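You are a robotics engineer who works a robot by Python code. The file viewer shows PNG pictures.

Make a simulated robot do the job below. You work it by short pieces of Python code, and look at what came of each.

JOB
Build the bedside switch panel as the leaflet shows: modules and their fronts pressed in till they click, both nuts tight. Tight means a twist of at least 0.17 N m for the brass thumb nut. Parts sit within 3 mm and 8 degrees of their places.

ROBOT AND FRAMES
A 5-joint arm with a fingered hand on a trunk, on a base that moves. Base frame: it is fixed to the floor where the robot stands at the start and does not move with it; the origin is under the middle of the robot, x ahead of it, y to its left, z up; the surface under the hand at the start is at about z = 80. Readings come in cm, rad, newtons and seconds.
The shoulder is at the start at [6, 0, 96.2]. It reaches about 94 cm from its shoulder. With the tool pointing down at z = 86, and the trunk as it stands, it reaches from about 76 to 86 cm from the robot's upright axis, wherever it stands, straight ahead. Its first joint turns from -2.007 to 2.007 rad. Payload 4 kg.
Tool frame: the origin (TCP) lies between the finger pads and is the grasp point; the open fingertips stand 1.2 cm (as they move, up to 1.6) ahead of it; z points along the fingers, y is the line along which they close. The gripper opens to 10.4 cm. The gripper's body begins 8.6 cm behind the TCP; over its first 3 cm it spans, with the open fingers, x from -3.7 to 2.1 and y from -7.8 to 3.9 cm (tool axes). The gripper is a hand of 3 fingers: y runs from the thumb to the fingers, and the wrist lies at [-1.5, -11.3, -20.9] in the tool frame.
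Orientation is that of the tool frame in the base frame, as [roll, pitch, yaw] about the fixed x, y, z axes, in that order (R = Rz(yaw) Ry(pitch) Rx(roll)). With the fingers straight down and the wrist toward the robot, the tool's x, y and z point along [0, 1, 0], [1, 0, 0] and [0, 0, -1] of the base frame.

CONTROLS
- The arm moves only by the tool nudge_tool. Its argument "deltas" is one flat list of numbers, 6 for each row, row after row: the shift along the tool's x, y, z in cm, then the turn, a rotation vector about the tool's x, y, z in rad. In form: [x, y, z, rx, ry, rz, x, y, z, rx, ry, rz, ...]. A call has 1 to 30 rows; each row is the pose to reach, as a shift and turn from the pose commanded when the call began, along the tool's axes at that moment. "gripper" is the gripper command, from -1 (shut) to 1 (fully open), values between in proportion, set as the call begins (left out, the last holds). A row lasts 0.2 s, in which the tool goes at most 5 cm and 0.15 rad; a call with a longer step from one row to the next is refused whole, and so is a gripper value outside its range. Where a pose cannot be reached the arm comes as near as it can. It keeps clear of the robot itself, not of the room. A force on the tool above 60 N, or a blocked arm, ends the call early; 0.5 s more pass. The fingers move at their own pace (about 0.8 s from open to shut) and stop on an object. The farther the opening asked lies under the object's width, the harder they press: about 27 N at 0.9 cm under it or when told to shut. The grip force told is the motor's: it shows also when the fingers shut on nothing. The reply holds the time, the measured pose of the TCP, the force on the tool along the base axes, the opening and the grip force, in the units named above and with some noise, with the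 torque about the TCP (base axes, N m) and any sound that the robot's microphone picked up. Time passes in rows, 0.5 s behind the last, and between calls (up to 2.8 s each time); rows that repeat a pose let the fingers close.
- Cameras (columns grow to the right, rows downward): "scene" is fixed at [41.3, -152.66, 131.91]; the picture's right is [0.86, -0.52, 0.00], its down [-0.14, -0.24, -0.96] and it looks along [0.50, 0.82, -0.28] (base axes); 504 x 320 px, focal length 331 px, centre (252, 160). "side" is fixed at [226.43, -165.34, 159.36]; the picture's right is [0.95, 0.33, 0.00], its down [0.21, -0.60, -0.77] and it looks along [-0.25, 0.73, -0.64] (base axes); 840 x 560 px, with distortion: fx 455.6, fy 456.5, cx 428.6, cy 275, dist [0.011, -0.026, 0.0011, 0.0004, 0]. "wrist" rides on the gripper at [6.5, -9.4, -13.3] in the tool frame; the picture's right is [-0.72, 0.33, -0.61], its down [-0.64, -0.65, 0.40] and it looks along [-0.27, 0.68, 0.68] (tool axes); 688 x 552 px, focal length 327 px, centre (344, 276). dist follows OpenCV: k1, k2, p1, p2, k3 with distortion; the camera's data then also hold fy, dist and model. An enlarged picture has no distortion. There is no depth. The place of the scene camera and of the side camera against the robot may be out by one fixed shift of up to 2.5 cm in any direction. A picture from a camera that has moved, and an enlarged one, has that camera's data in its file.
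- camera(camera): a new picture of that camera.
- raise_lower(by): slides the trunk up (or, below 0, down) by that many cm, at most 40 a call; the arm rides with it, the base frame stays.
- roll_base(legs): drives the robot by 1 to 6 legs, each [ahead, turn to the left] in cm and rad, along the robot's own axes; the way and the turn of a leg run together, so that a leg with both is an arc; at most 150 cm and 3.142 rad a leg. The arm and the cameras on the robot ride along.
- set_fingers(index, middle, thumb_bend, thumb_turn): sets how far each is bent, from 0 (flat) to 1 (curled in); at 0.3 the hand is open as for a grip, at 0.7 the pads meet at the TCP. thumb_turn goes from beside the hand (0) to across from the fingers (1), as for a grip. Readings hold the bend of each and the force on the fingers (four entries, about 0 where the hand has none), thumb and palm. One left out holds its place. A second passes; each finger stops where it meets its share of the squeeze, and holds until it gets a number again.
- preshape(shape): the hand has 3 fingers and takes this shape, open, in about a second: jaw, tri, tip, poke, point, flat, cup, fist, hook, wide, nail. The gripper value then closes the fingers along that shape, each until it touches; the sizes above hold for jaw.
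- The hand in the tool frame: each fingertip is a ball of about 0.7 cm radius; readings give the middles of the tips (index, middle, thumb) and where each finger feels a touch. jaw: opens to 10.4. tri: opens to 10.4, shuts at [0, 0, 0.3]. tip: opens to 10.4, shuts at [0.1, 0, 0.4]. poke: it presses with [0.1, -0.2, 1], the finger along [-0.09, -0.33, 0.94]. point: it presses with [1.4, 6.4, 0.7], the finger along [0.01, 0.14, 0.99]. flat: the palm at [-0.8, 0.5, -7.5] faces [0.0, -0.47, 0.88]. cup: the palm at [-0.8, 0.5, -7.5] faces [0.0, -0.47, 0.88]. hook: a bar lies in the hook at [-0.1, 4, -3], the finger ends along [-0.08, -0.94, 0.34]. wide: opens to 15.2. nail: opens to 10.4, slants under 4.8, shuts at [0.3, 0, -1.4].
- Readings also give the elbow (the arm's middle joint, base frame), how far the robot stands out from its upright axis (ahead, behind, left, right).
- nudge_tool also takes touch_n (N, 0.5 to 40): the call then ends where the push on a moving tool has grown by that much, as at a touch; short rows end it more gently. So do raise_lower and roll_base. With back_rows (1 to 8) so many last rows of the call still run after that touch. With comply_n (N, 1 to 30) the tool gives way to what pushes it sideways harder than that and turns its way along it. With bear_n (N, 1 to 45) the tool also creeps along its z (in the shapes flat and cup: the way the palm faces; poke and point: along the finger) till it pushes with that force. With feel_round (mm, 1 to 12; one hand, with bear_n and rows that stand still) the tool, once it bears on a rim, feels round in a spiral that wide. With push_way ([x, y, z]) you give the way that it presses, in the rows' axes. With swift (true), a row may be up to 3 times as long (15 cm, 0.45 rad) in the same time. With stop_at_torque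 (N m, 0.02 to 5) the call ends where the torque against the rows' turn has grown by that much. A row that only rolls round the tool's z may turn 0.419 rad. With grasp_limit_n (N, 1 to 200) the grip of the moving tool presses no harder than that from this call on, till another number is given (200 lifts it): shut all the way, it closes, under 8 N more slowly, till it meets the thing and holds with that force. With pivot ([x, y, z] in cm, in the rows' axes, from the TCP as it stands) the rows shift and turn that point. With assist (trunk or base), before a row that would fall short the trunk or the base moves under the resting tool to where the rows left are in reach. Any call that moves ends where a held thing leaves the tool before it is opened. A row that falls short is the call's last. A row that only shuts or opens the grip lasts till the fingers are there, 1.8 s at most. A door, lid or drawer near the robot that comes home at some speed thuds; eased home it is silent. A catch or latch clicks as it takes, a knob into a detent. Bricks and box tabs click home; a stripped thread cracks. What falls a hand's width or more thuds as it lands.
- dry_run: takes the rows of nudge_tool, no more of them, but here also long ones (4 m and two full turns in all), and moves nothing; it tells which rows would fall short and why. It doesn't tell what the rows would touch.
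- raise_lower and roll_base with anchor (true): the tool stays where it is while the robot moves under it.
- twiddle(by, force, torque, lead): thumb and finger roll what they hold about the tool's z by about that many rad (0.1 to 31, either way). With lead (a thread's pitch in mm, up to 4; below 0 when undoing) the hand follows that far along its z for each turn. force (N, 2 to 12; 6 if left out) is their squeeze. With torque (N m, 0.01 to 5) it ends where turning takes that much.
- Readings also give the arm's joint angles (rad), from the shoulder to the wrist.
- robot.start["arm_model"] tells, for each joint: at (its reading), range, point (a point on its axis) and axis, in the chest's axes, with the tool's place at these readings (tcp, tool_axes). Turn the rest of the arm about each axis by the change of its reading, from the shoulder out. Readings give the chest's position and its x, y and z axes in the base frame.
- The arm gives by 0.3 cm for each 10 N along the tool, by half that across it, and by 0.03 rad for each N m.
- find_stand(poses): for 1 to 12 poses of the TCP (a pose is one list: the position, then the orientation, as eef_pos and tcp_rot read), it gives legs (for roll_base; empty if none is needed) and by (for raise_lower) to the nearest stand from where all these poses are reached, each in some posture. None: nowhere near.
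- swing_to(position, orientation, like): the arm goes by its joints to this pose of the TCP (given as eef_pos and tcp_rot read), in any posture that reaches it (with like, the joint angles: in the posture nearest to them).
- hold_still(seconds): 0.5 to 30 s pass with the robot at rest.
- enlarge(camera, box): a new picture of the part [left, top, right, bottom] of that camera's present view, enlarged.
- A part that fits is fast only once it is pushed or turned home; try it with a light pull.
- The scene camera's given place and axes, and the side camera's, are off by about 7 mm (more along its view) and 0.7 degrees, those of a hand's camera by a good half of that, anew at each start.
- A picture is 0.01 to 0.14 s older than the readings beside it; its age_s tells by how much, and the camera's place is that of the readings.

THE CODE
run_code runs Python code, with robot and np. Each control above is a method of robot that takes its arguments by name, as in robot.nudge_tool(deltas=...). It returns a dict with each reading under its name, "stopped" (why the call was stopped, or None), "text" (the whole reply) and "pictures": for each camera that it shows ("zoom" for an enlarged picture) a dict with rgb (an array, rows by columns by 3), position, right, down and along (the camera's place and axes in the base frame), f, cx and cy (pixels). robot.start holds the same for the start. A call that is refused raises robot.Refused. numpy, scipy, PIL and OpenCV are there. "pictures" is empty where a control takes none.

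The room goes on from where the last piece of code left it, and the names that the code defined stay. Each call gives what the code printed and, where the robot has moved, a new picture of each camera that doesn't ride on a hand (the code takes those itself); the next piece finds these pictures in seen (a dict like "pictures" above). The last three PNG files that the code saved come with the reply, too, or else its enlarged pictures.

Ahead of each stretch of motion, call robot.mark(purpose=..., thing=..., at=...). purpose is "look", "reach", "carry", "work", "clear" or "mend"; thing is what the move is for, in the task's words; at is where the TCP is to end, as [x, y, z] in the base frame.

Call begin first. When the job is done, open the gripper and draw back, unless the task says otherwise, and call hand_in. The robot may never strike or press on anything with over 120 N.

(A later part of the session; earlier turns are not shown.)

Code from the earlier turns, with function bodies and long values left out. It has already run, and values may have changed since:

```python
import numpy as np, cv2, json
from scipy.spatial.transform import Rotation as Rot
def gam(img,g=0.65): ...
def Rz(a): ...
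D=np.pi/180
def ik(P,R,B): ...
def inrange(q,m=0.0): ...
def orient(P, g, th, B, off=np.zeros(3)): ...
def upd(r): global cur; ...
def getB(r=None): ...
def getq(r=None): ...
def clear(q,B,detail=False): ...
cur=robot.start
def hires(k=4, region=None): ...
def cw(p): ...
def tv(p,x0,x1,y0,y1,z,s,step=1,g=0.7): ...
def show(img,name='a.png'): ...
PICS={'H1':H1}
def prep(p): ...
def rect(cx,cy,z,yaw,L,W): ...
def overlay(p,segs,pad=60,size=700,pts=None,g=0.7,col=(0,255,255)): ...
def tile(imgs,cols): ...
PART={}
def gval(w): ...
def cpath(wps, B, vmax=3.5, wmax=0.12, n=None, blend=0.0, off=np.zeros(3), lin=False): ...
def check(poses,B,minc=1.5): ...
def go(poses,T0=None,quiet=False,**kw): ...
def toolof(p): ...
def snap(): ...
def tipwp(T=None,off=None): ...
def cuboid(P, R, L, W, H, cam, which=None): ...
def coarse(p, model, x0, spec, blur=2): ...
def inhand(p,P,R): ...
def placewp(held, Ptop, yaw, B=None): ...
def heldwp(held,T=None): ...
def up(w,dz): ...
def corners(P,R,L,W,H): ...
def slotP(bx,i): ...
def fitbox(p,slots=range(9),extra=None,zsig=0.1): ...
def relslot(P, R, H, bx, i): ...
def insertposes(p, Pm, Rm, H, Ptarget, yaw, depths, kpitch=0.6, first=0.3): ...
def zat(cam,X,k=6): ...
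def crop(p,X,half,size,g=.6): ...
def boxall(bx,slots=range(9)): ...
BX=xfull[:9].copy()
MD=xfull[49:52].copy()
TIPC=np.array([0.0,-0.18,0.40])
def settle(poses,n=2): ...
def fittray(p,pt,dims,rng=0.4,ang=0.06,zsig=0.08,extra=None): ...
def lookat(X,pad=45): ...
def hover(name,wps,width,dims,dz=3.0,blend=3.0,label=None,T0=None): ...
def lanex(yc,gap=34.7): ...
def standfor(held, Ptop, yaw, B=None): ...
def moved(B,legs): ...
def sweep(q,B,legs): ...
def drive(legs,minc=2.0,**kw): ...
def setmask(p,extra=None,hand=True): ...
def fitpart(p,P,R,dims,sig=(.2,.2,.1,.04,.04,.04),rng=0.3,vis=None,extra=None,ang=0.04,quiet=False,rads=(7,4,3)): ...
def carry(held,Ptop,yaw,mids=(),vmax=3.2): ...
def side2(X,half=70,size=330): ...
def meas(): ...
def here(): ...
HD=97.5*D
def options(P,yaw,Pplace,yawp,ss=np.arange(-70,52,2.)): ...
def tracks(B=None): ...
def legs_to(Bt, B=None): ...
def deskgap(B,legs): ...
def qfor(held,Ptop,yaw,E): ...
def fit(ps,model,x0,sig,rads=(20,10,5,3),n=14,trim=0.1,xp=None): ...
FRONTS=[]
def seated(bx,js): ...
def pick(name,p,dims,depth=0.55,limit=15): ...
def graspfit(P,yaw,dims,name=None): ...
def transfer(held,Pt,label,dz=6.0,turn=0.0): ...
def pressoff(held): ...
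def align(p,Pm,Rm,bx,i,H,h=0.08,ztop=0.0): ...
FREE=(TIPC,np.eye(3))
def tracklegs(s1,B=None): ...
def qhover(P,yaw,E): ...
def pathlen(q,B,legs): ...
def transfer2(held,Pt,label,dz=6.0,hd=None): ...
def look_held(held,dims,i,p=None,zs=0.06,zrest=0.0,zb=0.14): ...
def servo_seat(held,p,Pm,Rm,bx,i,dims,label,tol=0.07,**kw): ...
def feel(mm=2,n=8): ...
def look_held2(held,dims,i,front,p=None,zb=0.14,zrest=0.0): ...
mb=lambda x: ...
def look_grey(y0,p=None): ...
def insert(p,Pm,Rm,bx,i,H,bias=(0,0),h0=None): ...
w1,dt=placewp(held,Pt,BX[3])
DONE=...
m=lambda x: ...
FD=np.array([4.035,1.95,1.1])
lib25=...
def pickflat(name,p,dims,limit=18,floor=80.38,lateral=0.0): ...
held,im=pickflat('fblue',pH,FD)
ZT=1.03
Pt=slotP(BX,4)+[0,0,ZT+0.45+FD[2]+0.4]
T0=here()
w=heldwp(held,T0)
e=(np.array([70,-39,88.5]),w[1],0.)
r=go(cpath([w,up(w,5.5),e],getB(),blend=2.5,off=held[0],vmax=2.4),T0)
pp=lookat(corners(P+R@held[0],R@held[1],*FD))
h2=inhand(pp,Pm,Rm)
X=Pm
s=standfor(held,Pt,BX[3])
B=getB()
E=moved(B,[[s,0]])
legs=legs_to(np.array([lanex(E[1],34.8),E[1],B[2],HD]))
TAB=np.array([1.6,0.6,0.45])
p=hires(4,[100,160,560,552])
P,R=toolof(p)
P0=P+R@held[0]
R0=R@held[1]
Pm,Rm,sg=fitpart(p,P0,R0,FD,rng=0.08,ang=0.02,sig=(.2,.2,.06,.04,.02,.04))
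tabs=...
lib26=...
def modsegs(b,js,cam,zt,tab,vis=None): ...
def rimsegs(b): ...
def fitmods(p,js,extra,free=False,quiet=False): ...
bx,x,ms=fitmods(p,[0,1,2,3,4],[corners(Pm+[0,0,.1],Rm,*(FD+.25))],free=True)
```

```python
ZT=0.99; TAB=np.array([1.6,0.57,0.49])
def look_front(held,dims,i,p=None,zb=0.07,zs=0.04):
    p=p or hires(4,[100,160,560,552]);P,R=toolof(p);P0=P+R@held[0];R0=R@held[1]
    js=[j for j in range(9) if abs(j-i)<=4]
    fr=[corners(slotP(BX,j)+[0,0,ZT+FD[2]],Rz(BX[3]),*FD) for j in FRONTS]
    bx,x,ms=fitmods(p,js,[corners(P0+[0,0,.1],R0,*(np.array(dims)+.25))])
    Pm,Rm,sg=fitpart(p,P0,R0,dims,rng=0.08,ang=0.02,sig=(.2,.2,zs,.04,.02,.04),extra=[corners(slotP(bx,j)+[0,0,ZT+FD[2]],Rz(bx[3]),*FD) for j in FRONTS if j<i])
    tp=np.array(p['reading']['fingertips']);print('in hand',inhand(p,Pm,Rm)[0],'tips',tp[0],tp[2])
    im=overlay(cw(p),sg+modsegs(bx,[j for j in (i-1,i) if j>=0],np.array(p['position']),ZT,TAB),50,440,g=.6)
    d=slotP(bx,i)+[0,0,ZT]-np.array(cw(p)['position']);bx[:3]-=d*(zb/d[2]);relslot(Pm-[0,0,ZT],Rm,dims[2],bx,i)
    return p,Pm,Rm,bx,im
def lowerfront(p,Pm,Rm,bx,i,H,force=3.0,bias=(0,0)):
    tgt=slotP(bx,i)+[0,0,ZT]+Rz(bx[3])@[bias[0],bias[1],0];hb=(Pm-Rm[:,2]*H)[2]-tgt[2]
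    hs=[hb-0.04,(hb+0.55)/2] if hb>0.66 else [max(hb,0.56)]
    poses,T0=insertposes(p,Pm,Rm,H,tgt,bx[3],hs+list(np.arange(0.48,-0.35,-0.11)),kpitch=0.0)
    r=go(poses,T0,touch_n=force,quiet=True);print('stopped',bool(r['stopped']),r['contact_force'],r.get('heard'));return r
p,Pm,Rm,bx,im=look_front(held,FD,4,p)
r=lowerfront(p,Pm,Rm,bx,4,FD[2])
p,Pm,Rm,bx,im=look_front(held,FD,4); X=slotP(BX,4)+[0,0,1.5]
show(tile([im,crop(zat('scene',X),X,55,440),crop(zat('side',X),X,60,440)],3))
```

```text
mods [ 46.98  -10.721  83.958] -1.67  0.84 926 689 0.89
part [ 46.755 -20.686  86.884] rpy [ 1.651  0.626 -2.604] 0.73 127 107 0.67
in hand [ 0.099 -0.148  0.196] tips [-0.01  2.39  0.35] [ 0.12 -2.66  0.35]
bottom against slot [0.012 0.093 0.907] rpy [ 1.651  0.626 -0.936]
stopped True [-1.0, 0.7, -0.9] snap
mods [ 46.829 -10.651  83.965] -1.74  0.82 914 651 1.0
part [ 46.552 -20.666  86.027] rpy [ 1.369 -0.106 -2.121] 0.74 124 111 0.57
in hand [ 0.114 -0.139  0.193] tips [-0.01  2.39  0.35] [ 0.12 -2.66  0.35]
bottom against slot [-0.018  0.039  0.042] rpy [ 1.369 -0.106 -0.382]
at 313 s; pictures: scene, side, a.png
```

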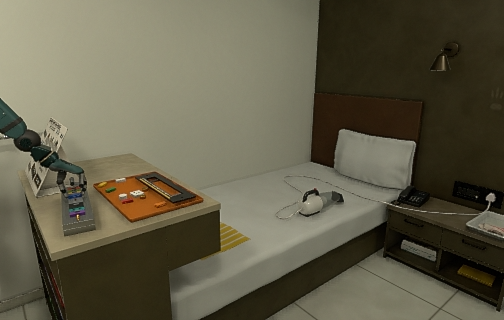

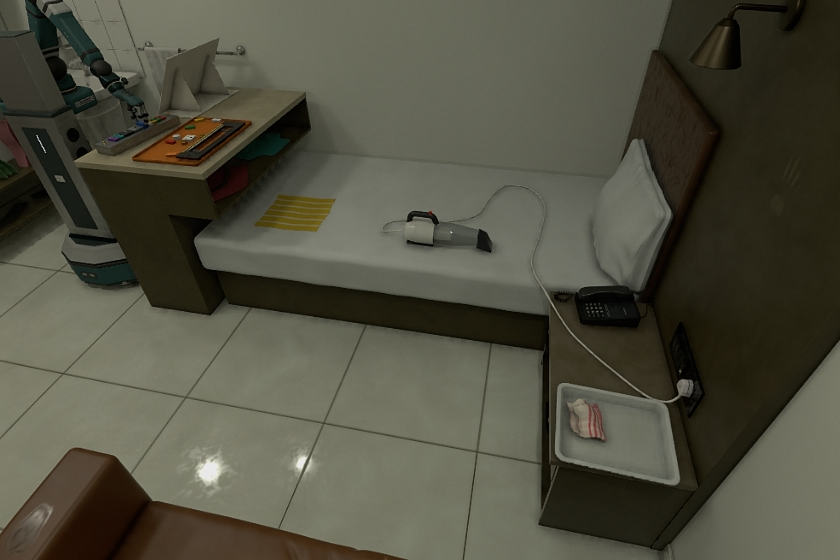

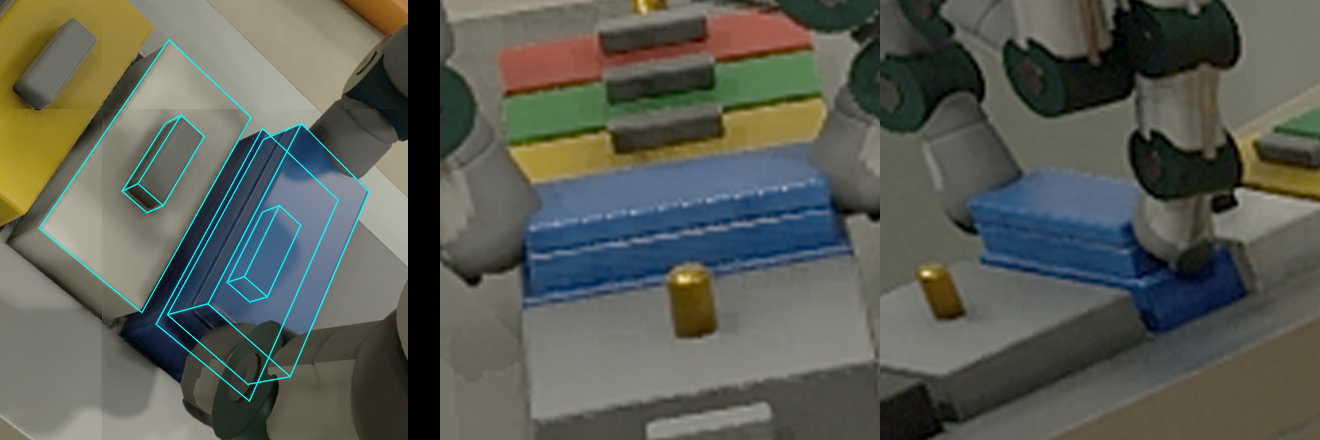

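```python
FRONTS.append(4)
def letgo(label,width=5.3,dz=3.0,dxy=(0,0)):
    T0=here();w=tipwp(T0);e=(w[0]+[dxy[0],dxy[1],dz],w[1],w[2])
    poses=[T0]+cpath([w,up(w,min(dz,3.0)),e] if any(dxy) else [w,e],getB(),blend=1.5,off=TIPC,vmax=3.0)
    poses[0]=cpath([w,w],getB(),n=1,off=TIPC)[0]
    robot.mark(purpose='clear',thing=label,at=list(poses[-1][0]));return go(poses,T0,gripper=gval(width),grasp_limit_n=200,quiet=True)
pt=PART['fwhite']; o=options(pt['p']-[0,0,.3],pt['yaw'],slotP(BX,3)+[0,0,2],BX[3],np.arange(12,22,1.)); print(o,tracks())
letgo('blue front',5.3,4.0,(10,6))
robot.mark(purpose='reach',thing='white front',at=list(pt['p'])); drive([[14.5-tracks(),0]])
p=hover('fwhite',[lambda w,t:(t[0]+[-1,-3.5,1.8],t[1],0)],5.3,FD,dz=3.2,label='white front')
P,yw,sg=fittray(p,pt,FD,rng=0.5,zsig=0.03); pt.update(p=P,yaw=yw); pH=p; print(clear(getq(),getB()))
pp=hires(4,[0,150,440,552]); PICS['HW']=pp
show(tile([overlay(cw(p),sg,120,400),tv(cw(pp),53,70,-11,5,81.45,24,2)],2))
```

```text
[(12, 16, 69, 1.1, 5.6, 12, 80, 14.5), (13, 15, 70, 1.12, 5.6, 13, 80, 14.4), (14, 14, 70, 1.13, 5.6, 14, 81, 14.2), (15, 14, 71, 1.15, 5.6, 14, 82, 14.1), (16, 13, 72, 1.17, 5.6, 15, 82, 13.9), (17, 13, 73, 1.18, 5.4, 16, 83, 13.8), (18, 12, 73, 1.2, 5.1, 16, 84, 13.6), (19, 11, 74, 1.21, 4.9, 17, 84, 13.5), (20, 11, 75, 1.22, 4.6, 18, 85, 13.3), (21, 10, 75, 1.24, 4.3, 18, 86, 13.2)] 32.899999999993014
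base [  1.18 -39.75] 97.31 planned [  1.176 -40.206] 97.42 off lane -0.26 stop None None
t 321.8 P [66.82  2.01 84.92] ang [ 8.914  0.089 13.694] F [-0.5, -0.5, 0.0] M [0.01, 0.0, 0.0] w 5.27 gf 0.1 stop None {"joints allow a turn about the tool's z of": [0.0, 0.0], 'stops so far': 2}
part [66.289  2.023 81.493] rpy [-0.013  0.004  7.89 ] 0.82 127 83 0.96
5.757224300756786
at 322 s; pictures: scene, side, a.png
```

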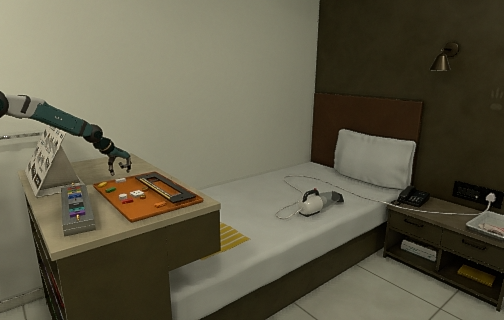

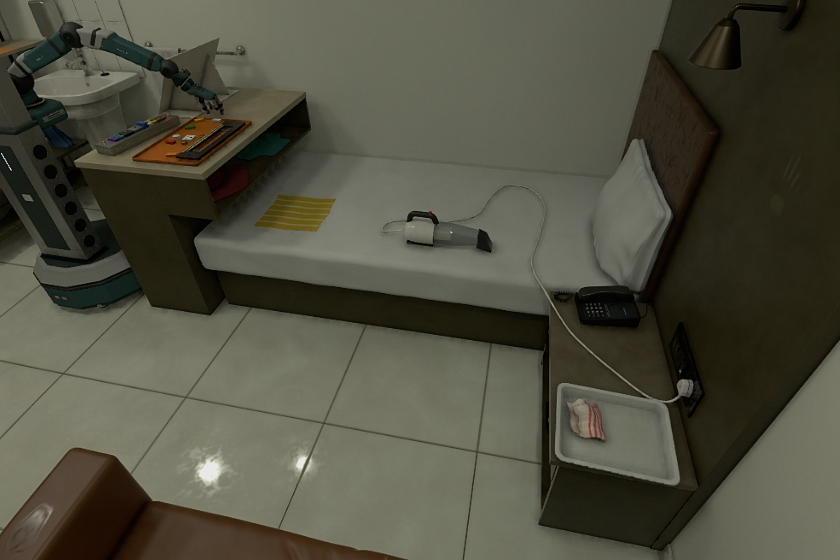

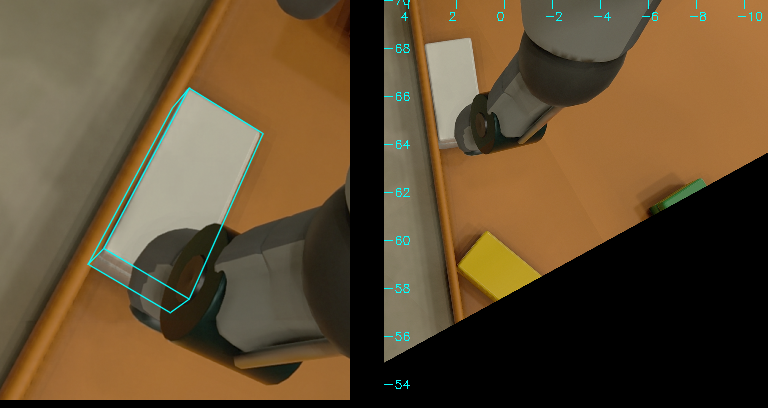

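```python
lib25=lib25.replace("deltas=[0,0,-0.06,0,0,0]","deltas=[0,0,0,0,0,0]"); open('lib25.py','w').write(lib25); exec(lib25)
pt['p'][1]+=0.03
held,im=pickflat('fwhite',pH,FD,limit=15); assert 3.2<cur['width']<3.9
held=(held[0],toolof(snap())[1].T@Rz(Rot.from_matrix(toolof(snap())[1]@held[1]).as_euler('xyz')[2]))
Pt=slotP(BX,3)+[0,0,ZT+0.5+FD[2]+0.3]; print('travel',standfor(held,Pt,BX[3]))
robot.mark(purpose='carry',thing='white front',at=list(Pt))
T0=here();w=heldwp(held,T0);w1,dt=placewp(held,Pt,BX[3]); print('tilt left',dt)
go(settle(cpath([w,(w[0]+[0,0,5],w[1],0),(np.array([58.5,-12,88.5]),w[1]*.4,0),(w1[0]+[0.6,0.3,1.8],w1[1],w1[2]),w1],getB(),blend=2.5,off=held[0],vmax=3.2)),T0)
p,Pm,Rm,bx,im2=look_front(held,FD,3); show(tile([im,im2],2))
```

```text
touch at 81.59 True [[-0.42, 3.48, 1.12], None, [-0.51, -3.74, 1.12]]
w 4.0 [-0.6, -0.1, 1.0] [[-0.34, 2.45, 0.8], None, [-0.23, -2.6, 0.71]] [[-0.02, 2.58, 0.41], [-0.91, -0.22, -4.74], [-0.01, -2.84, 0.33]]
part [66.389  1.996 81.279] rpy [-3.409  0.048  8.3  ] 0.84 116 94 0.6
in hand [-0.085 -0.001  0.305] tips middle -0.13
Traceback (most recent call last):
  File "code100", line 4, in <module>
    held,im=pickflat('fwhite',pH,FD,limit=15); assert 3.2<cur['width']<3.9
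                                                      ^^^^^^^^^^^^^^^^^^^^
AssertionError
at 326 s; pictures: scene, side, 834_zoom.png, 835_zoom.png
```

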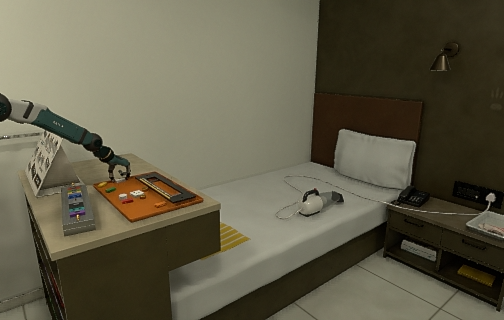

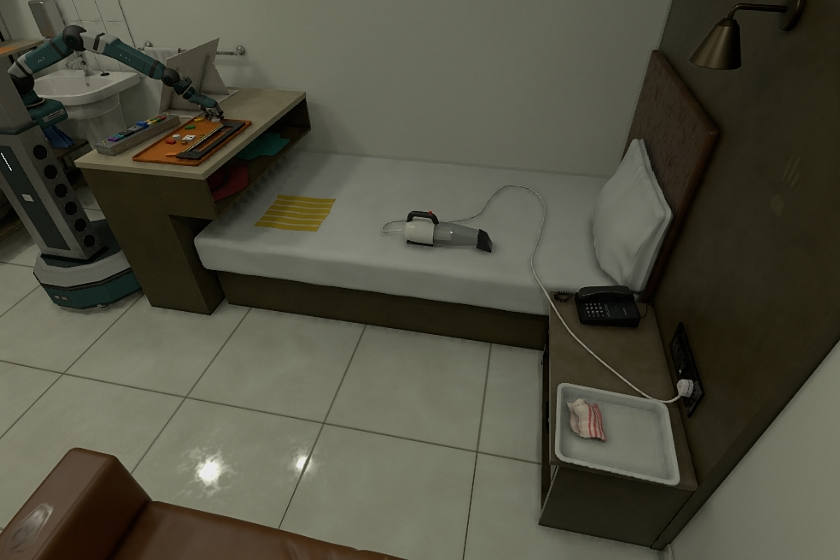

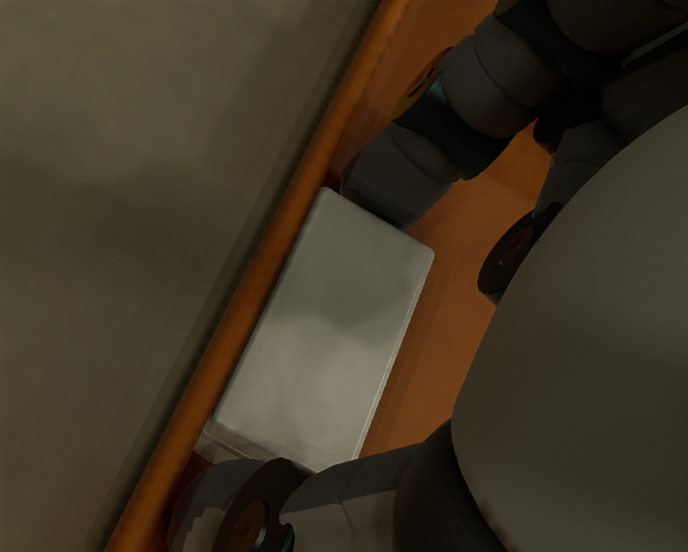

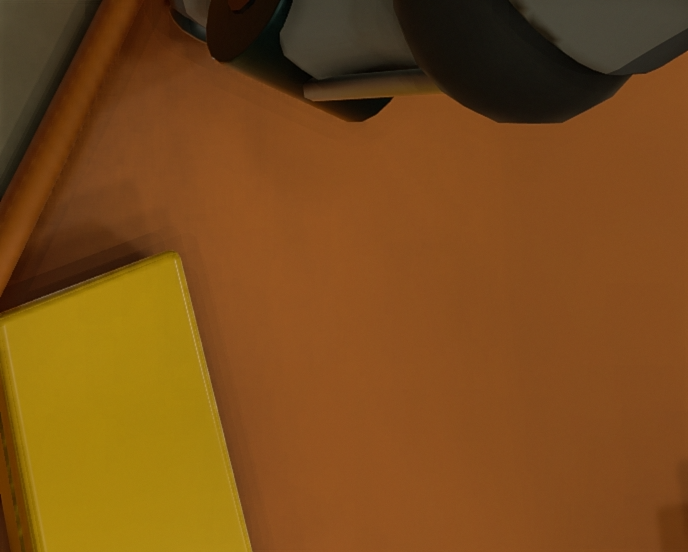

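```python
print(cur['grasp_force'],cur['finger forces'])
r=upd(robot.nudge_tool(deltas=[0,0,-0.06,0,0,0]*2,gripper=-1,grasp_limit_n=15)); print(r['width'],r['grasp_force'],r['finger forces'],r.get('touch'),r['fingertips'],r['contact_force'])
def fittop(p,P,yaw,dims,zs=0.05):
    # top face and near face only
    Pm,Rm,sg=fitpart(p,np.array(P),Rz(yaw),dims,sig=(.2,.2,zs,.005,.005,.04),rng=0.24,vis=[False,True,False,False]);return Pm,Rm,sg
pg=lookat(corners(pt['p'],Rz(pt['yaw']),*FD)); Pt_,Rt_=toolof(pg)
Pm,Rm,sg=fittop(pg,[66.35,2.0,Pt_[2]-0.15],pt['yaw'],FD); held=inhand(pg,Pm,Rm); print(held[0]); show(overlay(cw(pg),sg,40,420,g=.55))
```

```text
0.0 [1.2, 0.1, 0.0, 0.0, 0.9, 0.0]
3.59 6.8 [5.9, 0.1, 0.0, 0.1, 5.9, 0.1] [[0.07, 1.92, 0.37], None, [0.07, -2.12, 0.26]] [[0.1, 2.42, 0.43], [-0.85, -0.32, -5.29], [-0.03, -2.74, 0.33]] [0.1, 0.6, -0.2]
part [66.174  1.938 81.521] rpy [-0.035 -0.023  8.721] 0.72 81 67 0.3
[-0.029 -0.227  0.139]
at 326 s; pictures: scene, side, a.png
```

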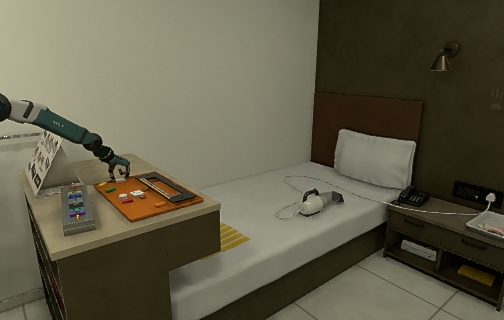

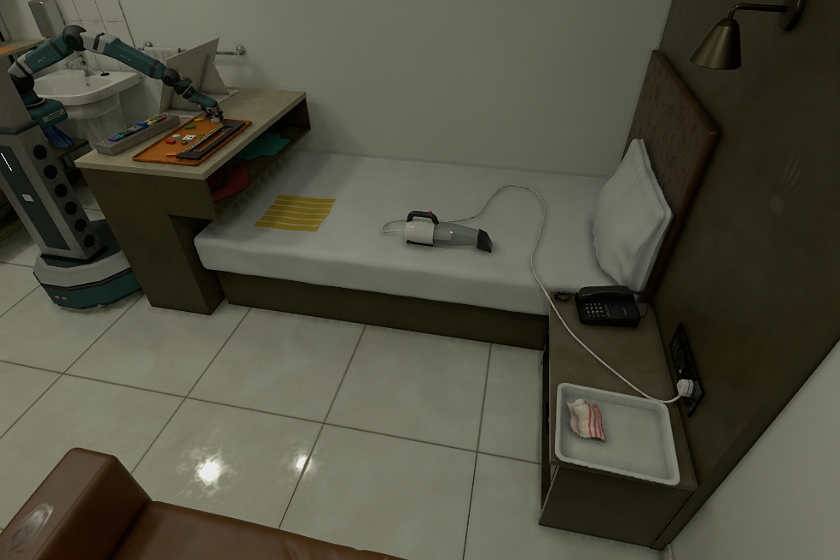

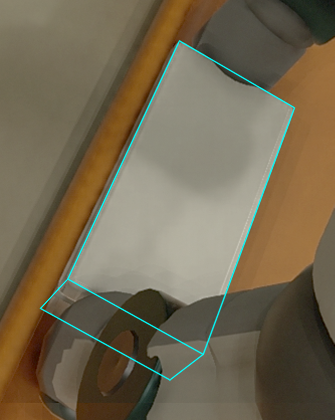

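```python
lib25=lib25.replace("deltas=[0,0,0,0,0,0]","deltas=[0,0,-0.05,0,0,0]*3"); open('lib25.py','w').write(lib25); exec(lib25)
Pt=slotP(BX,3)+[0,0,ZT+0.5+FD[2]+0.3]; print('travel',standfor(held,Pt,BX[3]))
robot.mark(purpose='carry',thing='white front',at=list(Pt))
T0=here();w=heldwp(held,T0);w1,dt=placewp(held,Pt,BX[3]); print('tilt left',dt)
go(settle(cpath([w,(w[0]+[0,0,5],w[1],0),(np.array([58.5,-12,88.5]),w[1]*.4,0),(w1[0]+[0.6,0.3,1.8],w1[1],w1[2]),w1],getB(),blend=2.5,off=held[0],vmax=3.2)),T0)
p,Pm,Rm,bx,im2=look_front(held,FD,3); show(im2)
```

```text
travel -0.8725815023556813
tilt left -0.8068778445716104
t 330.6 P [ 46.88 -18.55  87.05] ang [-2.401 -0.255 13.923] F [-0.1, 0.3, -0.4] M [-0.02, 0.01, 0.01] w 3.67 gf 6.2 stop None {'mean force': [-0.05, 0.24, 0.18], 'touch': [[0.03, 1.84, 0.4], None, [0.09, -2.16, 0.34]], "joints allow a turn about the tool's z of": [0.0, 0.0], 'stops so far': 2}
mods [ 46.863 -10.763  83.904] -1.79  0.79 698 498 0.82
part [ 46.545 -18.367  86.841] rpy [ 0.558 -1.2   -1.79 ] 0.7 115 95 0.61
in hand [-0.005 -0.33   0.118] tips [0.06 2.42 0.35] [ 0.13 -2.68  0.31]
bottom against slot [-0.096 -0.089  0.917] rpy [ 0.558 -1.2   -0.001]
at 331 s; pictures: scene, side, a.png
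```

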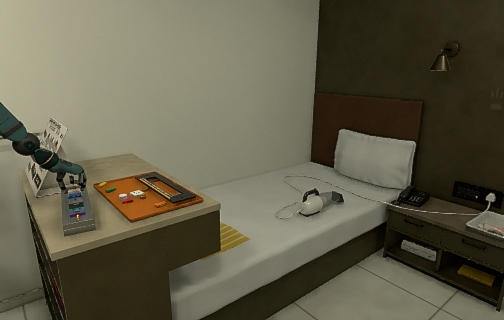

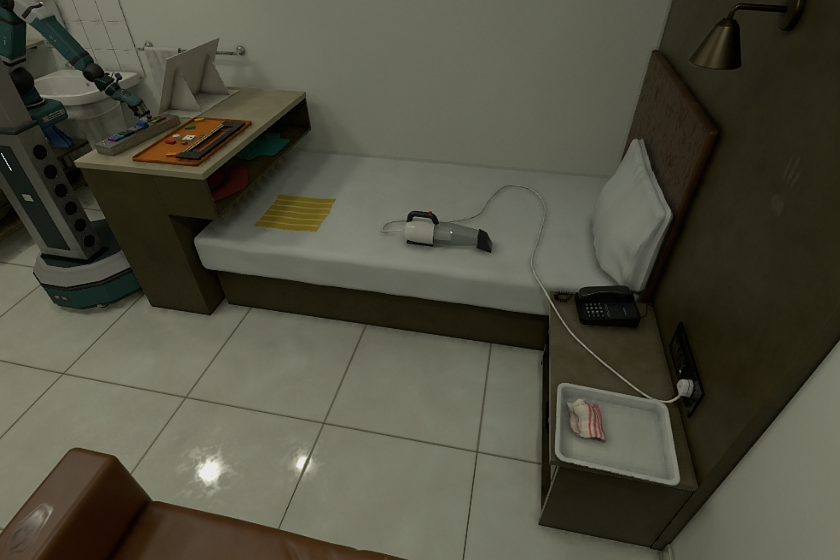

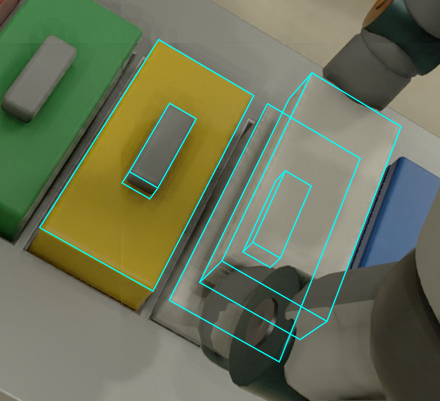

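```python
r=lowerfront(p,Pm,Rm,bx,3,FD[2],force=4,bias=(-0.04,0.03))
p,Pm,Rm,bx,im=look_front(held,FD,3); X=slotP(BX,3)+[0,0,1.5]
show(tile([im,crop(zat('side',X),X,60,440)],2))
```

```text
stopped True [-1.4, -0.4, 2.6] snap
mods [ 46.932 -10.744  83.944] -1.76  0.76 669 465 0.78
part [ 46.675 -18.251  86.027] rpy [ 0.622 -1.095 -1.748] 0.68 118 105 0.57
in hand [-0.028 -0.285  0.105] tips [0.02 2.36 0.33] [ 0.01 -2.64  0.24]
bottom against slot [-0.047  0.012  0.064] rpy [ 0.622 -1.095  0.015]
at 333 s; pictures: scene, side, a.png
```

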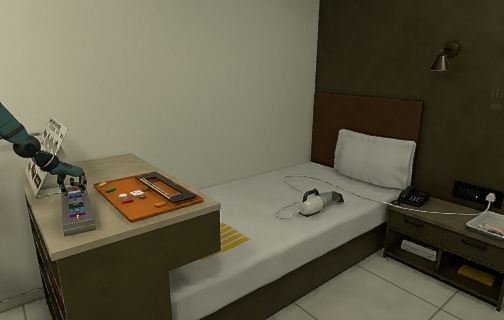

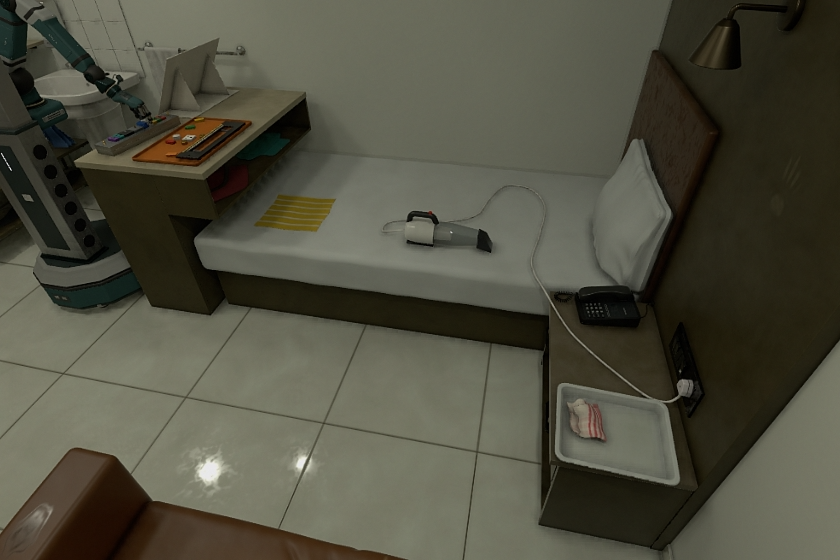

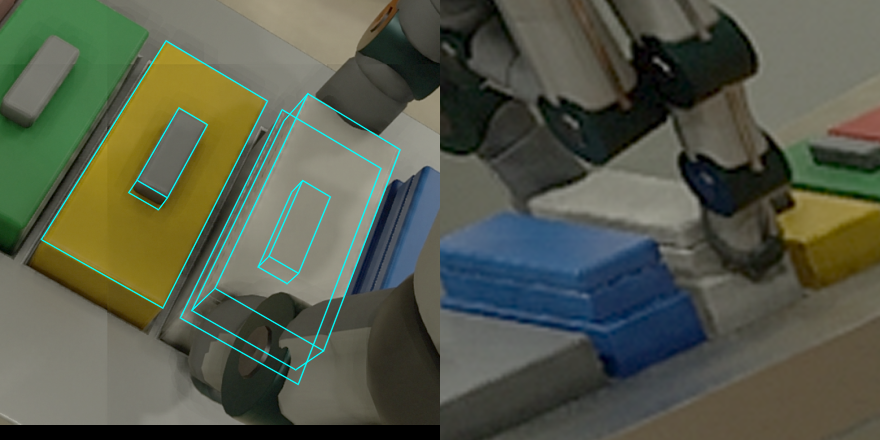

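```python
FRONTS.append(3); B=getB(); pt=PART['fyellow']
for th in (20,28,36.5):
    for g in (0,15,30,45):
        off=np.array([0.0,3.45,0.4]); X=np.array([58.8,0.15,82.35]); R,ph=orient(X,g*D,th*D,B,off)
        if R is None: continue
        q=ik(X-R@off,R,B); X2=np.array([65,-2.2,82.35]); R2,_=orient(X2,g*D,th*D,B,off); q2=ik(X2-R2@off,R2,B)
        print(th,g,round(ph/D),None if q is None else {k:round(float(v),1) for k,v in clear(q,B,True).items() if v<8},inrange(q),inrange(q2))
```

```text
20 0 12 {'fore': 3.4, 'ring': 3.0, 'palm': 7.9, 'cam': 1.8} True True
20 15 5 {'fore': 3.4, 'ring': 3.0, 'cam': 1.0} True True
20 30 0 {'fore': 3.3, 'ring': 2.9, 'cam': -0.1} True True
20 45 -6 {'fore': 3.0, 'ring': 2.6, 'cam': -1.1} True True
28 0 6 {'fore': 3.9, 'ring': 3.9, 'cam': 4.0} True True
28 15 3 {'fore': 4.0, 'ring': 4.3, 'cam': 2.8} True True
28 30 0 {'fore': 3.9, 'ring': 4.4, 'cam': 1.6} True True
28 45 -3 {'fore': 3.6, 'ring': 4.3, 'cam': 0.5} True True
36.5 0 0 {'fore': 4.2, 'ring': 6.4, 'cam': 6.7} True False
36.5 15 0 {'fore': 4.0, 'ring': 6.7, 'cam': 5.1} True False
36.5 30 0 {'fore': 3.8, 'ring': 6.9, 'cam': 3.8} True False
36.5 45 0 {'fore': 3.4, 'ring': 7.0, 'cam': 2.7} True False
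at 333 s; pictures: none, as the robot has not moved
```

```python
NAIL=np.array([0.0,3.85,1.0])
T0=here(); w=tipwp(T0,NAIL); tg=(np.array([58.75,0.1,83.3]),-3*D,28*D)
poses=cpath([w,w],B,n=1,off=NAIL)+cpath([w,up(w,3.2),(np.array([58.5,-9,88.5]),-3*D,22*D),up(tg,2.5),tg],B,blend=2.5,off=NAIL,vmax=3.4); print(len(poses),check(poses,B))
robot.mark(purpose='reach',thing='yellow front',at=list(poses[-1][0]))
go(poses,T0,gripper=gval(5.3),grasp_limit_n=200)
pp=hires(4,[60,120,460,500]); P,yw,sg=fittray(pp,pt,FD,rng=0.4,zsig=0.03); pt.update(p=P,yaw=yw); Pt_,Rt_=toolof(pp); print('nail',Pt_+Rt_@NAIL,cur['fingertips'])
show(tile([overlay(cw(pp),sg,220,440),crop(zat('side',P),P,110,440)],2))
```

```text
15 1.9130050871164626
t 336.5 P [55.69 -0.02 85.83] ang [-3.377 28.038  7.145] F [0.4, -0.8, -1.1] M [-0.01, -0.02, 0.02] w 5.3 gf 0.1 stop None {"joints allow a turn about the tool's z of": [0.0, 0.0], 'stops so far': 2}
part [58.521 -0.357 81.528] rpy [ 0.004  0.    50.248] 0.9 130 95 0.55
nail [58.812 -0.051 83.162] [[0.04, 3.4, 0.43], [-0.94, -0.38, -4.68], [-0.01, -3.5, 0.29]]
at 336 s; pictures: scene, side, a.png
```

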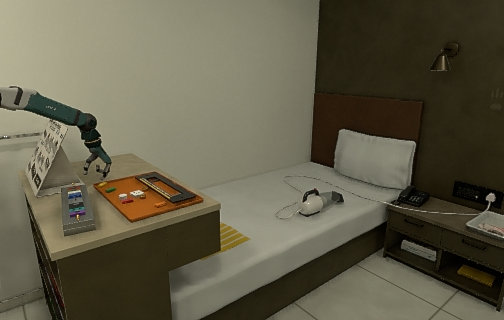

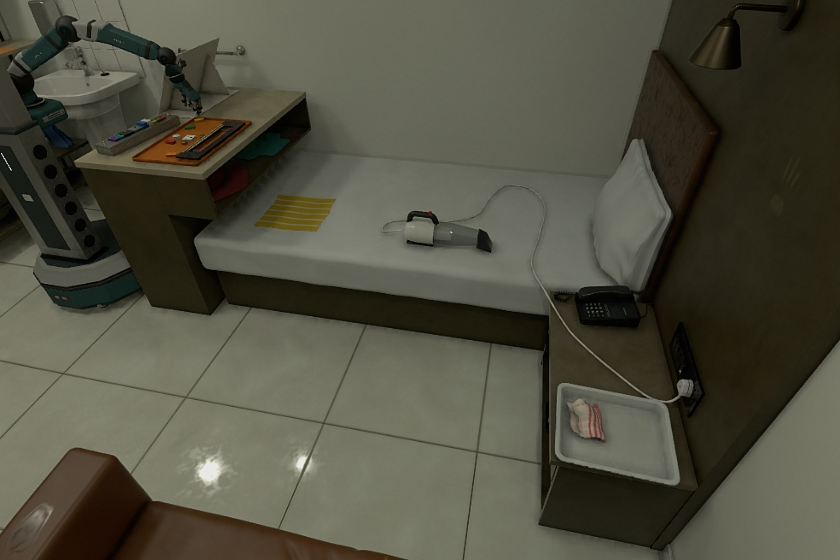

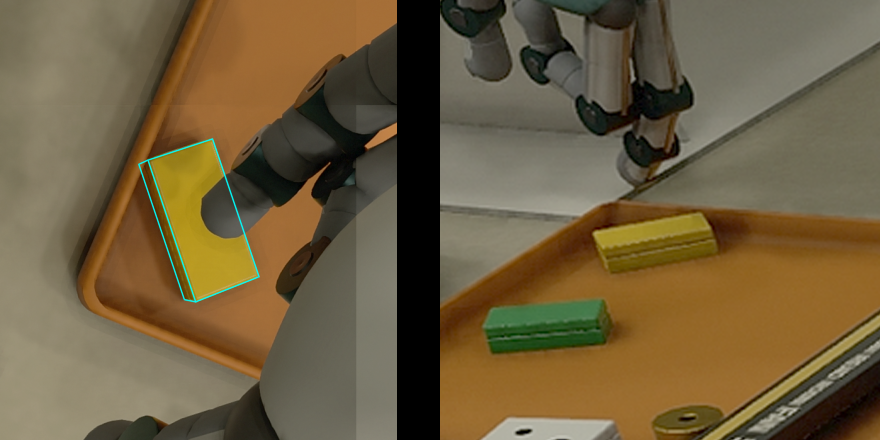

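```python
import inspect
import dis
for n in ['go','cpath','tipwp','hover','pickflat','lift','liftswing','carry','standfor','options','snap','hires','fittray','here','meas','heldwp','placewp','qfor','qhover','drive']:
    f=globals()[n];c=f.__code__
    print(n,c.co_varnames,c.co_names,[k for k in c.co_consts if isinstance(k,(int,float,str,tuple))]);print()
print(NAIL,TIPC,FREE,PART,BX)
print(tipwp(here(),NAIL))
```

```text
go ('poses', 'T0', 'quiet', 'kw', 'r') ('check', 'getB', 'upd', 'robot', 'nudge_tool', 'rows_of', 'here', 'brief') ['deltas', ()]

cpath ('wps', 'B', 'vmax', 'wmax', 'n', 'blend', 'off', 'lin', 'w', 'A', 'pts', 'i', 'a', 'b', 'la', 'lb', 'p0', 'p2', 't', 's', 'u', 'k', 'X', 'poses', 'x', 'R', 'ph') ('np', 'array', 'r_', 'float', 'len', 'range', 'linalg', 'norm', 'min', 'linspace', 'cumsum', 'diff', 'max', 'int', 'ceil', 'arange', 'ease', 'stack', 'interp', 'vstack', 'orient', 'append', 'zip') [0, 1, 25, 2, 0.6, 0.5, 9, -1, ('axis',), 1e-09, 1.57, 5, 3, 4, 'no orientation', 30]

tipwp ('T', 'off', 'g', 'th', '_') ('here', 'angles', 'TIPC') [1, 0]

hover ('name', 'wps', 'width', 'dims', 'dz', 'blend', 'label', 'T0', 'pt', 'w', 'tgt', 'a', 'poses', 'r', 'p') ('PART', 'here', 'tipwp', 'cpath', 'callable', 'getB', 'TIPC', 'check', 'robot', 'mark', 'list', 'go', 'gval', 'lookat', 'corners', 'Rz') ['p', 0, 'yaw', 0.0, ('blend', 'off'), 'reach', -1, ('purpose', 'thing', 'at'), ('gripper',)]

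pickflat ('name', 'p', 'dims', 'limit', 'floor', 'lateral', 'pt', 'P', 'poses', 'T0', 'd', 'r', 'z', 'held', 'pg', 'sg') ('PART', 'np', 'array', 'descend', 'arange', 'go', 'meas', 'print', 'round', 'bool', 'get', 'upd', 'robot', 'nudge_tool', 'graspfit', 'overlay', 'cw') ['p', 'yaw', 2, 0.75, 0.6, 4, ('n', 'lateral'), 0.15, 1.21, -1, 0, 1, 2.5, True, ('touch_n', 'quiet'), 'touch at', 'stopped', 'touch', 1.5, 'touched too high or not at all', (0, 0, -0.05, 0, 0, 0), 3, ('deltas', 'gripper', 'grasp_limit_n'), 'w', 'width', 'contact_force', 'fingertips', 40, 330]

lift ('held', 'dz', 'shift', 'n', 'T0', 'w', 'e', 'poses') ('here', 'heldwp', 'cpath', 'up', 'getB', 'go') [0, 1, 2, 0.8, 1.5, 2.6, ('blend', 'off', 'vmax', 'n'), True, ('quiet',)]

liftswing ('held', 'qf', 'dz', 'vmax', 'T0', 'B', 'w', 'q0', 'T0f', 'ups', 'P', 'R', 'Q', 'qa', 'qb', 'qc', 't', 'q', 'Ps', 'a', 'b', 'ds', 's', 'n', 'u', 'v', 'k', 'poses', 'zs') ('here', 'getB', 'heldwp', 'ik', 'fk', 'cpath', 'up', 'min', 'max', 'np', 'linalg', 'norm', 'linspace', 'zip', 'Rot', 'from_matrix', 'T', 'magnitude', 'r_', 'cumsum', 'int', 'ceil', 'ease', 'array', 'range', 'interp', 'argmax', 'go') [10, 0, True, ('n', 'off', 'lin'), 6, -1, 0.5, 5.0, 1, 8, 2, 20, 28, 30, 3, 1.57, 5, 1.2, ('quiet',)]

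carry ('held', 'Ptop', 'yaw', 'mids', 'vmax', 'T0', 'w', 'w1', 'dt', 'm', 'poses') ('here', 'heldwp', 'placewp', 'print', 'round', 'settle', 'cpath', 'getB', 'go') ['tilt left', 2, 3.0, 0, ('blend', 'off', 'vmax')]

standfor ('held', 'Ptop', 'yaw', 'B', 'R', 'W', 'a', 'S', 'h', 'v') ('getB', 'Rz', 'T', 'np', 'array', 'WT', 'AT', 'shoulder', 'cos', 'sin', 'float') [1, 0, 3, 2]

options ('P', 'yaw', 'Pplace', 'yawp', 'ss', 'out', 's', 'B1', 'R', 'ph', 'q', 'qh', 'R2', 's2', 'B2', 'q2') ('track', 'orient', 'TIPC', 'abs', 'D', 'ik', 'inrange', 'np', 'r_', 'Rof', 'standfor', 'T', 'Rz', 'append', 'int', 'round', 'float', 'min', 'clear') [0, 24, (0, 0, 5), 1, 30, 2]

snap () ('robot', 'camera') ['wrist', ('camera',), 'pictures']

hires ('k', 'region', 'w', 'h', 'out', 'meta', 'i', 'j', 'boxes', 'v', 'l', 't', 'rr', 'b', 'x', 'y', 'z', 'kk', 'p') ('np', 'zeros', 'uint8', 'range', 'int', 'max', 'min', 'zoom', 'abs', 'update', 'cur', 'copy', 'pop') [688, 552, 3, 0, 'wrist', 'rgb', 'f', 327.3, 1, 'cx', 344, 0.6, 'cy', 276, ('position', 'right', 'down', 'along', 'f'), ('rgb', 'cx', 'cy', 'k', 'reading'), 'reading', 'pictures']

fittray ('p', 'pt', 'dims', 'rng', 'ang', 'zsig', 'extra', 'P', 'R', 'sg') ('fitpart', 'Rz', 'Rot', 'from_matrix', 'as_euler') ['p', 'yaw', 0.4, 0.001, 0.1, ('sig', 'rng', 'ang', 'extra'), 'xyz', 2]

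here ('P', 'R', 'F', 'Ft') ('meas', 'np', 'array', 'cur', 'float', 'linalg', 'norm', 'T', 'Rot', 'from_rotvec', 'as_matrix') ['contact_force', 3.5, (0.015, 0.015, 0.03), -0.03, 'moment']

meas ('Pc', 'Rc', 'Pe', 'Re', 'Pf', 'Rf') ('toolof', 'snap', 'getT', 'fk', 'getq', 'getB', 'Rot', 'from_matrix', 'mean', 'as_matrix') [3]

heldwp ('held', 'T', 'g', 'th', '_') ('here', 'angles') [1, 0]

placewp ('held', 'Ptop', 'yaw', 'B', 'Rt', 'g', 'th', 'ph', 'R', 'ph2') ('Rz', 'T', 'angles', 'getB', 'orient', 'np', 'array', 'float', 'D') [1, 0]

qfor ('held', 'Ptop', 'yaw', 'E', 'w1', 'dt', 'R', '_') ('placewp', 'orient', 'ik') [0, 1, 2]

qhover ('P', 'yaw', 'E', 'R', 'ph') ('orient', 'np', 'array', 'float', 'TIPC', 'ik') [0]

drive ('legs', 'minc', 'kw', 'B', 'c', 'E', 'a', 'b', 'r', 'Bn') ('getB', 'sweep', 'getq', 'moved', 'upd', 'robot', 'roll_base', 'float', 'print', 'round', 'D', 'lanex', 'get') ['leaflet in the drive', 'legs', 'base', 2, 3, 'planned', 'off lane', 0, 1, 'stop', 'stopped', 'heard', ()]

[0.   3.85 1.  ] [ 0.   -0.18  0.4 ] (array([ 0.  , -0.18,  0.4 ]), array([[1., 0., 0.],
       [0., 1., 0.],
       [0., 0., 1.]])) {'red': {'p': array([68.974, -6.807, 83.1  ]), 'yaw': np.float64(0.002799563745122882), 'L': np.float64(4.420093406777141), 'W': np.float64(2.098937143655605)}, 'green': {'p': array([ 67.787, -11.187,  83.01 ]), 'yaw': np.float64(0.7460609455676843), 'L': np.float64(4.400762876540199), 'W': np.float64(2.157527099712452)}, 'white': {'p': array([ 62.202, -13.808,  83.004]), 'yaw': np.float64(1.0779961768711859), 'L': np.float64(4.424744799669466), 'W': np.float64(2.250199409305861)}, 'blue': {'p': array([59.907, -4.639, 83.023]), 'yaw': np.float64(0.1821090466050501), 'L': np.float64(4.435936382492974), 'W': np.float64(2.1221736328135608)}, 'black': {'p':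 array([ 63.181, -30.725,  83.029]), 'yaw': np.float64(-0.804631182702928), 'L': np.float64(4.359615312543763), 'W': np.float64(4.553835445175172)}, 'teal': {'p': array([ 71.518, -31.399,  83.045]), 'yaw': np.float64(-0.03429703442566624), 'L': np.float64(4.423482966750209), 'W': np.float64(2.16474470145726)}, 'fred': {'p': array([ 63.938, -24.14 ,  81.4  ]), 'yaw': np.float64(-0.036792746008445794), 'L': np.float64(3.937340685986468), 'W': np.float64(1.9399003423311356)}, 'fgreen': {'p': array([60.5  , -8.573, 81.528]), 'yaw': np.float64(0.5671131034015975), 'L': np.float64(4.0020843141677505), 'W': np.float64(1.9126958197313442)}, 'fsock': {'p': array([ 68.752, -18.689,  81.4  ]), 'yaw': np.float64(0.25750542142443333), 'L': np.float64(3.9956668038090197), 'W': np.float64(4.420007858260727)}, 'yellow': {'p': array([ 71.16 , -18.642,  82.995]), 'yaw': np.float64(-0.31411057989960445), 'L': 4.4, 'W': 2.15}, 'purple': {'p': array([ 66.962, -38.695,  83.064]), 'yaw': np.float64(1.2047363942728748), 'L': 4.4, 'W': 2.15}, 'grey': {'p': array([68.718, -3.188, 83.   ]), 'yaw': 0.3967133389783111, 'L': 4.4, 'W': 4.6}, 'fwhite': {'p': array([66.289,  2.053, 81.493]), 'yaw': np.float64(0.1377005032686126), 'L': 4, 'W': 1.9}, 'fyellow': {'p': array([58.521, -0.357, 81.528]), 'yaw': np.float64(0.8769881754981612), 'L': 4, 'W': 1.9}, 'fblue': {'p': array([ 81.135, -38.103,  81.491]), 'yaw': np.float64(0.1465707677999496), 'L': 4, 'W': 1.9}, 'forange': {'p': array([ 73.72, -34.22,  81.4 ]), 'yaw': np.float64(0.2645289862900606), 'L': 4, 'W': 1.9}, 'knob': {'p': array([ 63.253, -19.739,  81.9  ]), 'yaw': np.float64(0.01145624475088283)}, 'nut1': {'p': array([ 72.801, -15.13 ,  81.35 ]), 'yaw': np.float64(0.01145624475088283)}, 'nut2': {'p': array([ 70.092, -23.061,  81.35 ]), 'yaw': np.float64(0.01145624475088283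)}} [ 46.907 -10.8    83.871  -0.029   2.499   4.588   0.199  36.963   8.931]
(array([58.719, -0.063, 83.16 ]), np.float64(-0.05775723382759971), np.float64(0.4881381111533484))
at 336 s; pictures: none, as the robot has not moved
```

```python
p=snap()
print(p.keys())
show(gam(p['rgb'],.7)) if False else None
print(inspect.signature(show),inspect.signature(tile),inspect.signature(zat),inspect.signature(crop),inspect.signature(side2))
from PIL import Image
Image.fromarray(gam(p['rgb'],.7)).save('w.png')
```

```text
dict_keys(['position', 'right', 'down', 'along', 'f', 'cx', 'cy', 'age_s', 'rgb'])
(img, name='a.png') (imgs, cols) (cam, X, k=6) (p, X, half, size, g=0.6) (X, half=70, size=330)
at 336 s; pictures: w.png
```

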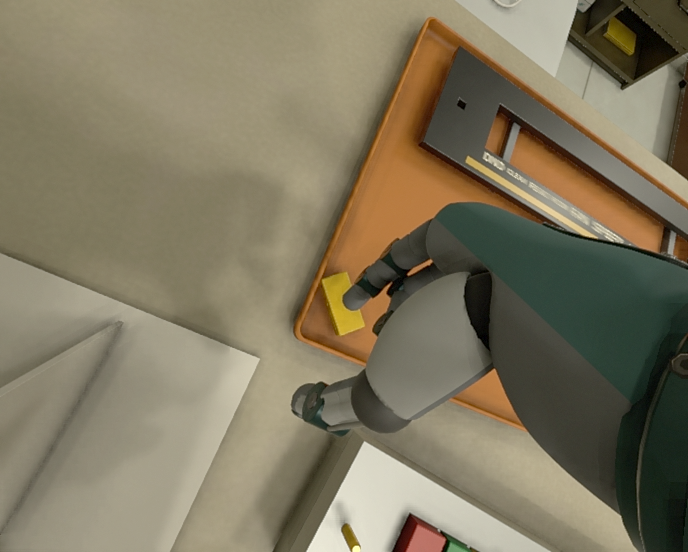

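```python
T0=here();w=tipwp(T0,NAIL);print(w)
pts=[(np.array([58.62,-0.25,z]),w[1],w[2]) for z in (82.4,82.0,81.8,81.6,81.4,81.2,81.0)]
poses=[cpath([q,q],getB(),n=1,off=NAIL)[0] for q in pts]
robot.mark(purpose='work',thing='yellow front',at=list(poses[-2][0]))
r=go(poses,T0,touch_n=2.5)
print(r['fingertips'],r.get('finger_forces'),tipwp(meas(),NAIL))
print([k for k in r.keys()])
p=snap();Image.fromarray(gam(p['rgb'],.7)).save('w.png')
```

```text
(array([58.719, -0.063, 83.16 ]), np.float64(-0.05775723382759971), np.float64(0.4881381111533484))
t 338.6 P [55.77 -0.13 84.15] ang [-3.377 28.038  7.145] F [0.6, -0.5, 1.1] M [-0.02, -0.01, 0.04] w 5.27 gf 0.0 stop stopped in row 7: the force on the tool changed by as much as was asked; the commanded pose now lies on the row's line, as far along as the tool got {'touch': [[0.24, 3.62, 1.27], None, None], "joints allow a turn about the tool's z of": [0.0, 0.0], 'stops so far': 2, 'stopped in row 7': "the force on the tool changed by as much as was asked; the commanded pose now lies on the row's line, as far along as the tool got"}
[[-0.02, 3.3, 0.4], [-0.94, -0.38, -4.68], [-0.01, -3.5, 0.29]] None (array([58.77 , -0.138, 81.486]), np.float64(-0.05772953300555268), np.float64(0.48859551215975794))
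['stopped', 'text', 'clock', 'eef_pos', 'tcp_rot', 'contact_force', 'moment', 'width', 'grasp_force', 'shape', 'bend', 'finger forces', 'fingertips', 'touch', 'joint angles', 'elbow', "joints allow a turn about the tool's z of", 'trunk travel left (down, up)', 'robot x, y, heading', 'stands out', 'chest position', 'chest axes', 'stops so far', 'stopped in row 7', 'pictures']
at 339 s; pictures: scene, side, w.png
```

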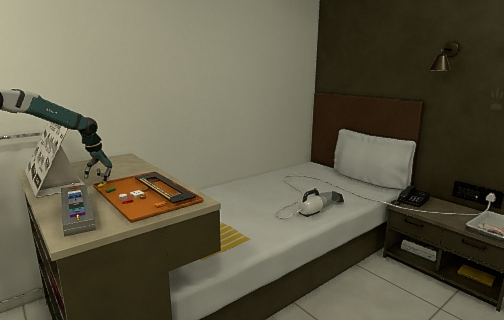

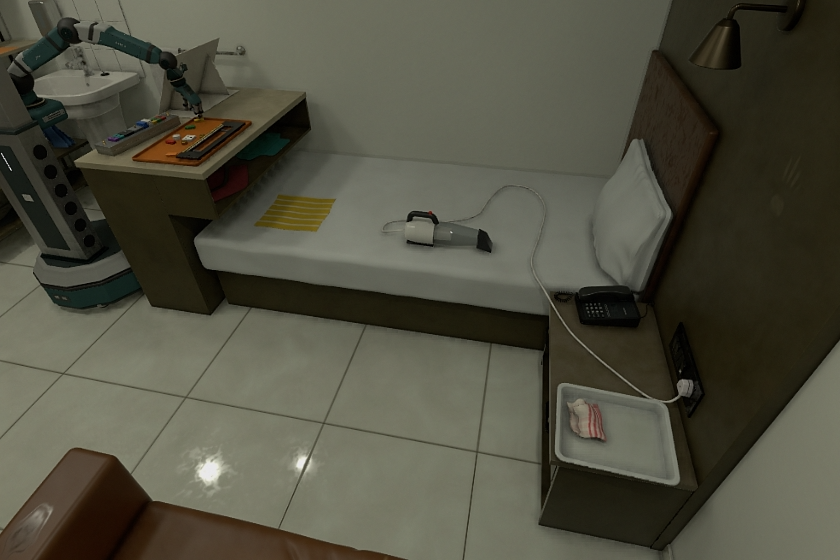

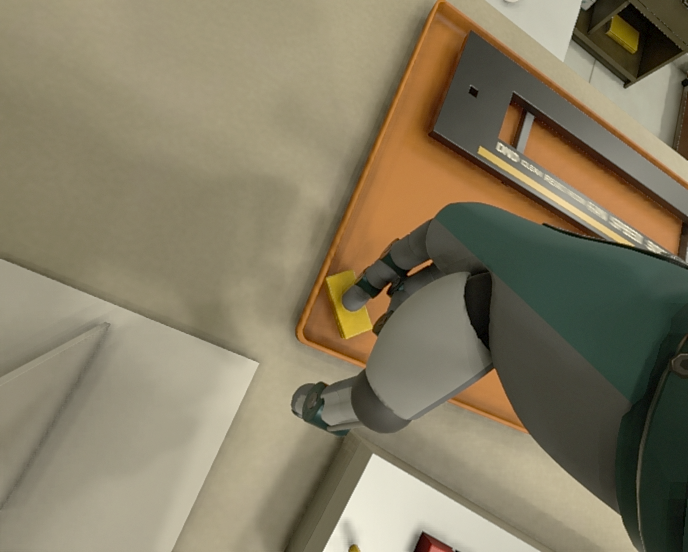

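```python
T0=here();w=tipwp(T0,NAIL);print(w)
e=(np.array([65.2,-2.5,w[0][2]]),w[1],w[2])
poses=cpath([w,e],getB(),vmax=1.0,off=NAIL)
print(len(poses))
robot.mark(purpose='work',thing='yellow front',at=list(poses[-1][0]))
pw=T0[1].T@np.array([0,0,-1.])
r=go(poses,T0,bear_n=3.0,push_way=[float(v) for v in pw])
print(r['touch'],tipwp(meas(),NAIL))
p=snap();Image.fromarray(gam(p['rgb'],.7)).save('w.png')
```

```text
(array([58.77 , -0.138, 81.486]), np.float64(-0.05772953300555268), np.float64(0.48859551215975794))
11
t 341.2 P [62.35 -2.5  84.15] ang [-3.367 27.98   5.971] F [-0.4, 1.1, 3.4] M [0.05, -0.06, 0.0] w 5.3 gf 0.0 stop None {'touch': [[0.32, 3.58, 1.22], None, None], "joints allow a turn about the tool's z of": [0.0, 0.0], 'stops so far': 2}
[[0.32, 3.58, 1.22], None, None] (array([65.265, -2.528, 81.476]), np.float64(-0.05770399715288162), np.float64(0.48832225652178024))
at 341 s; pictures: scene, side, w.png
```

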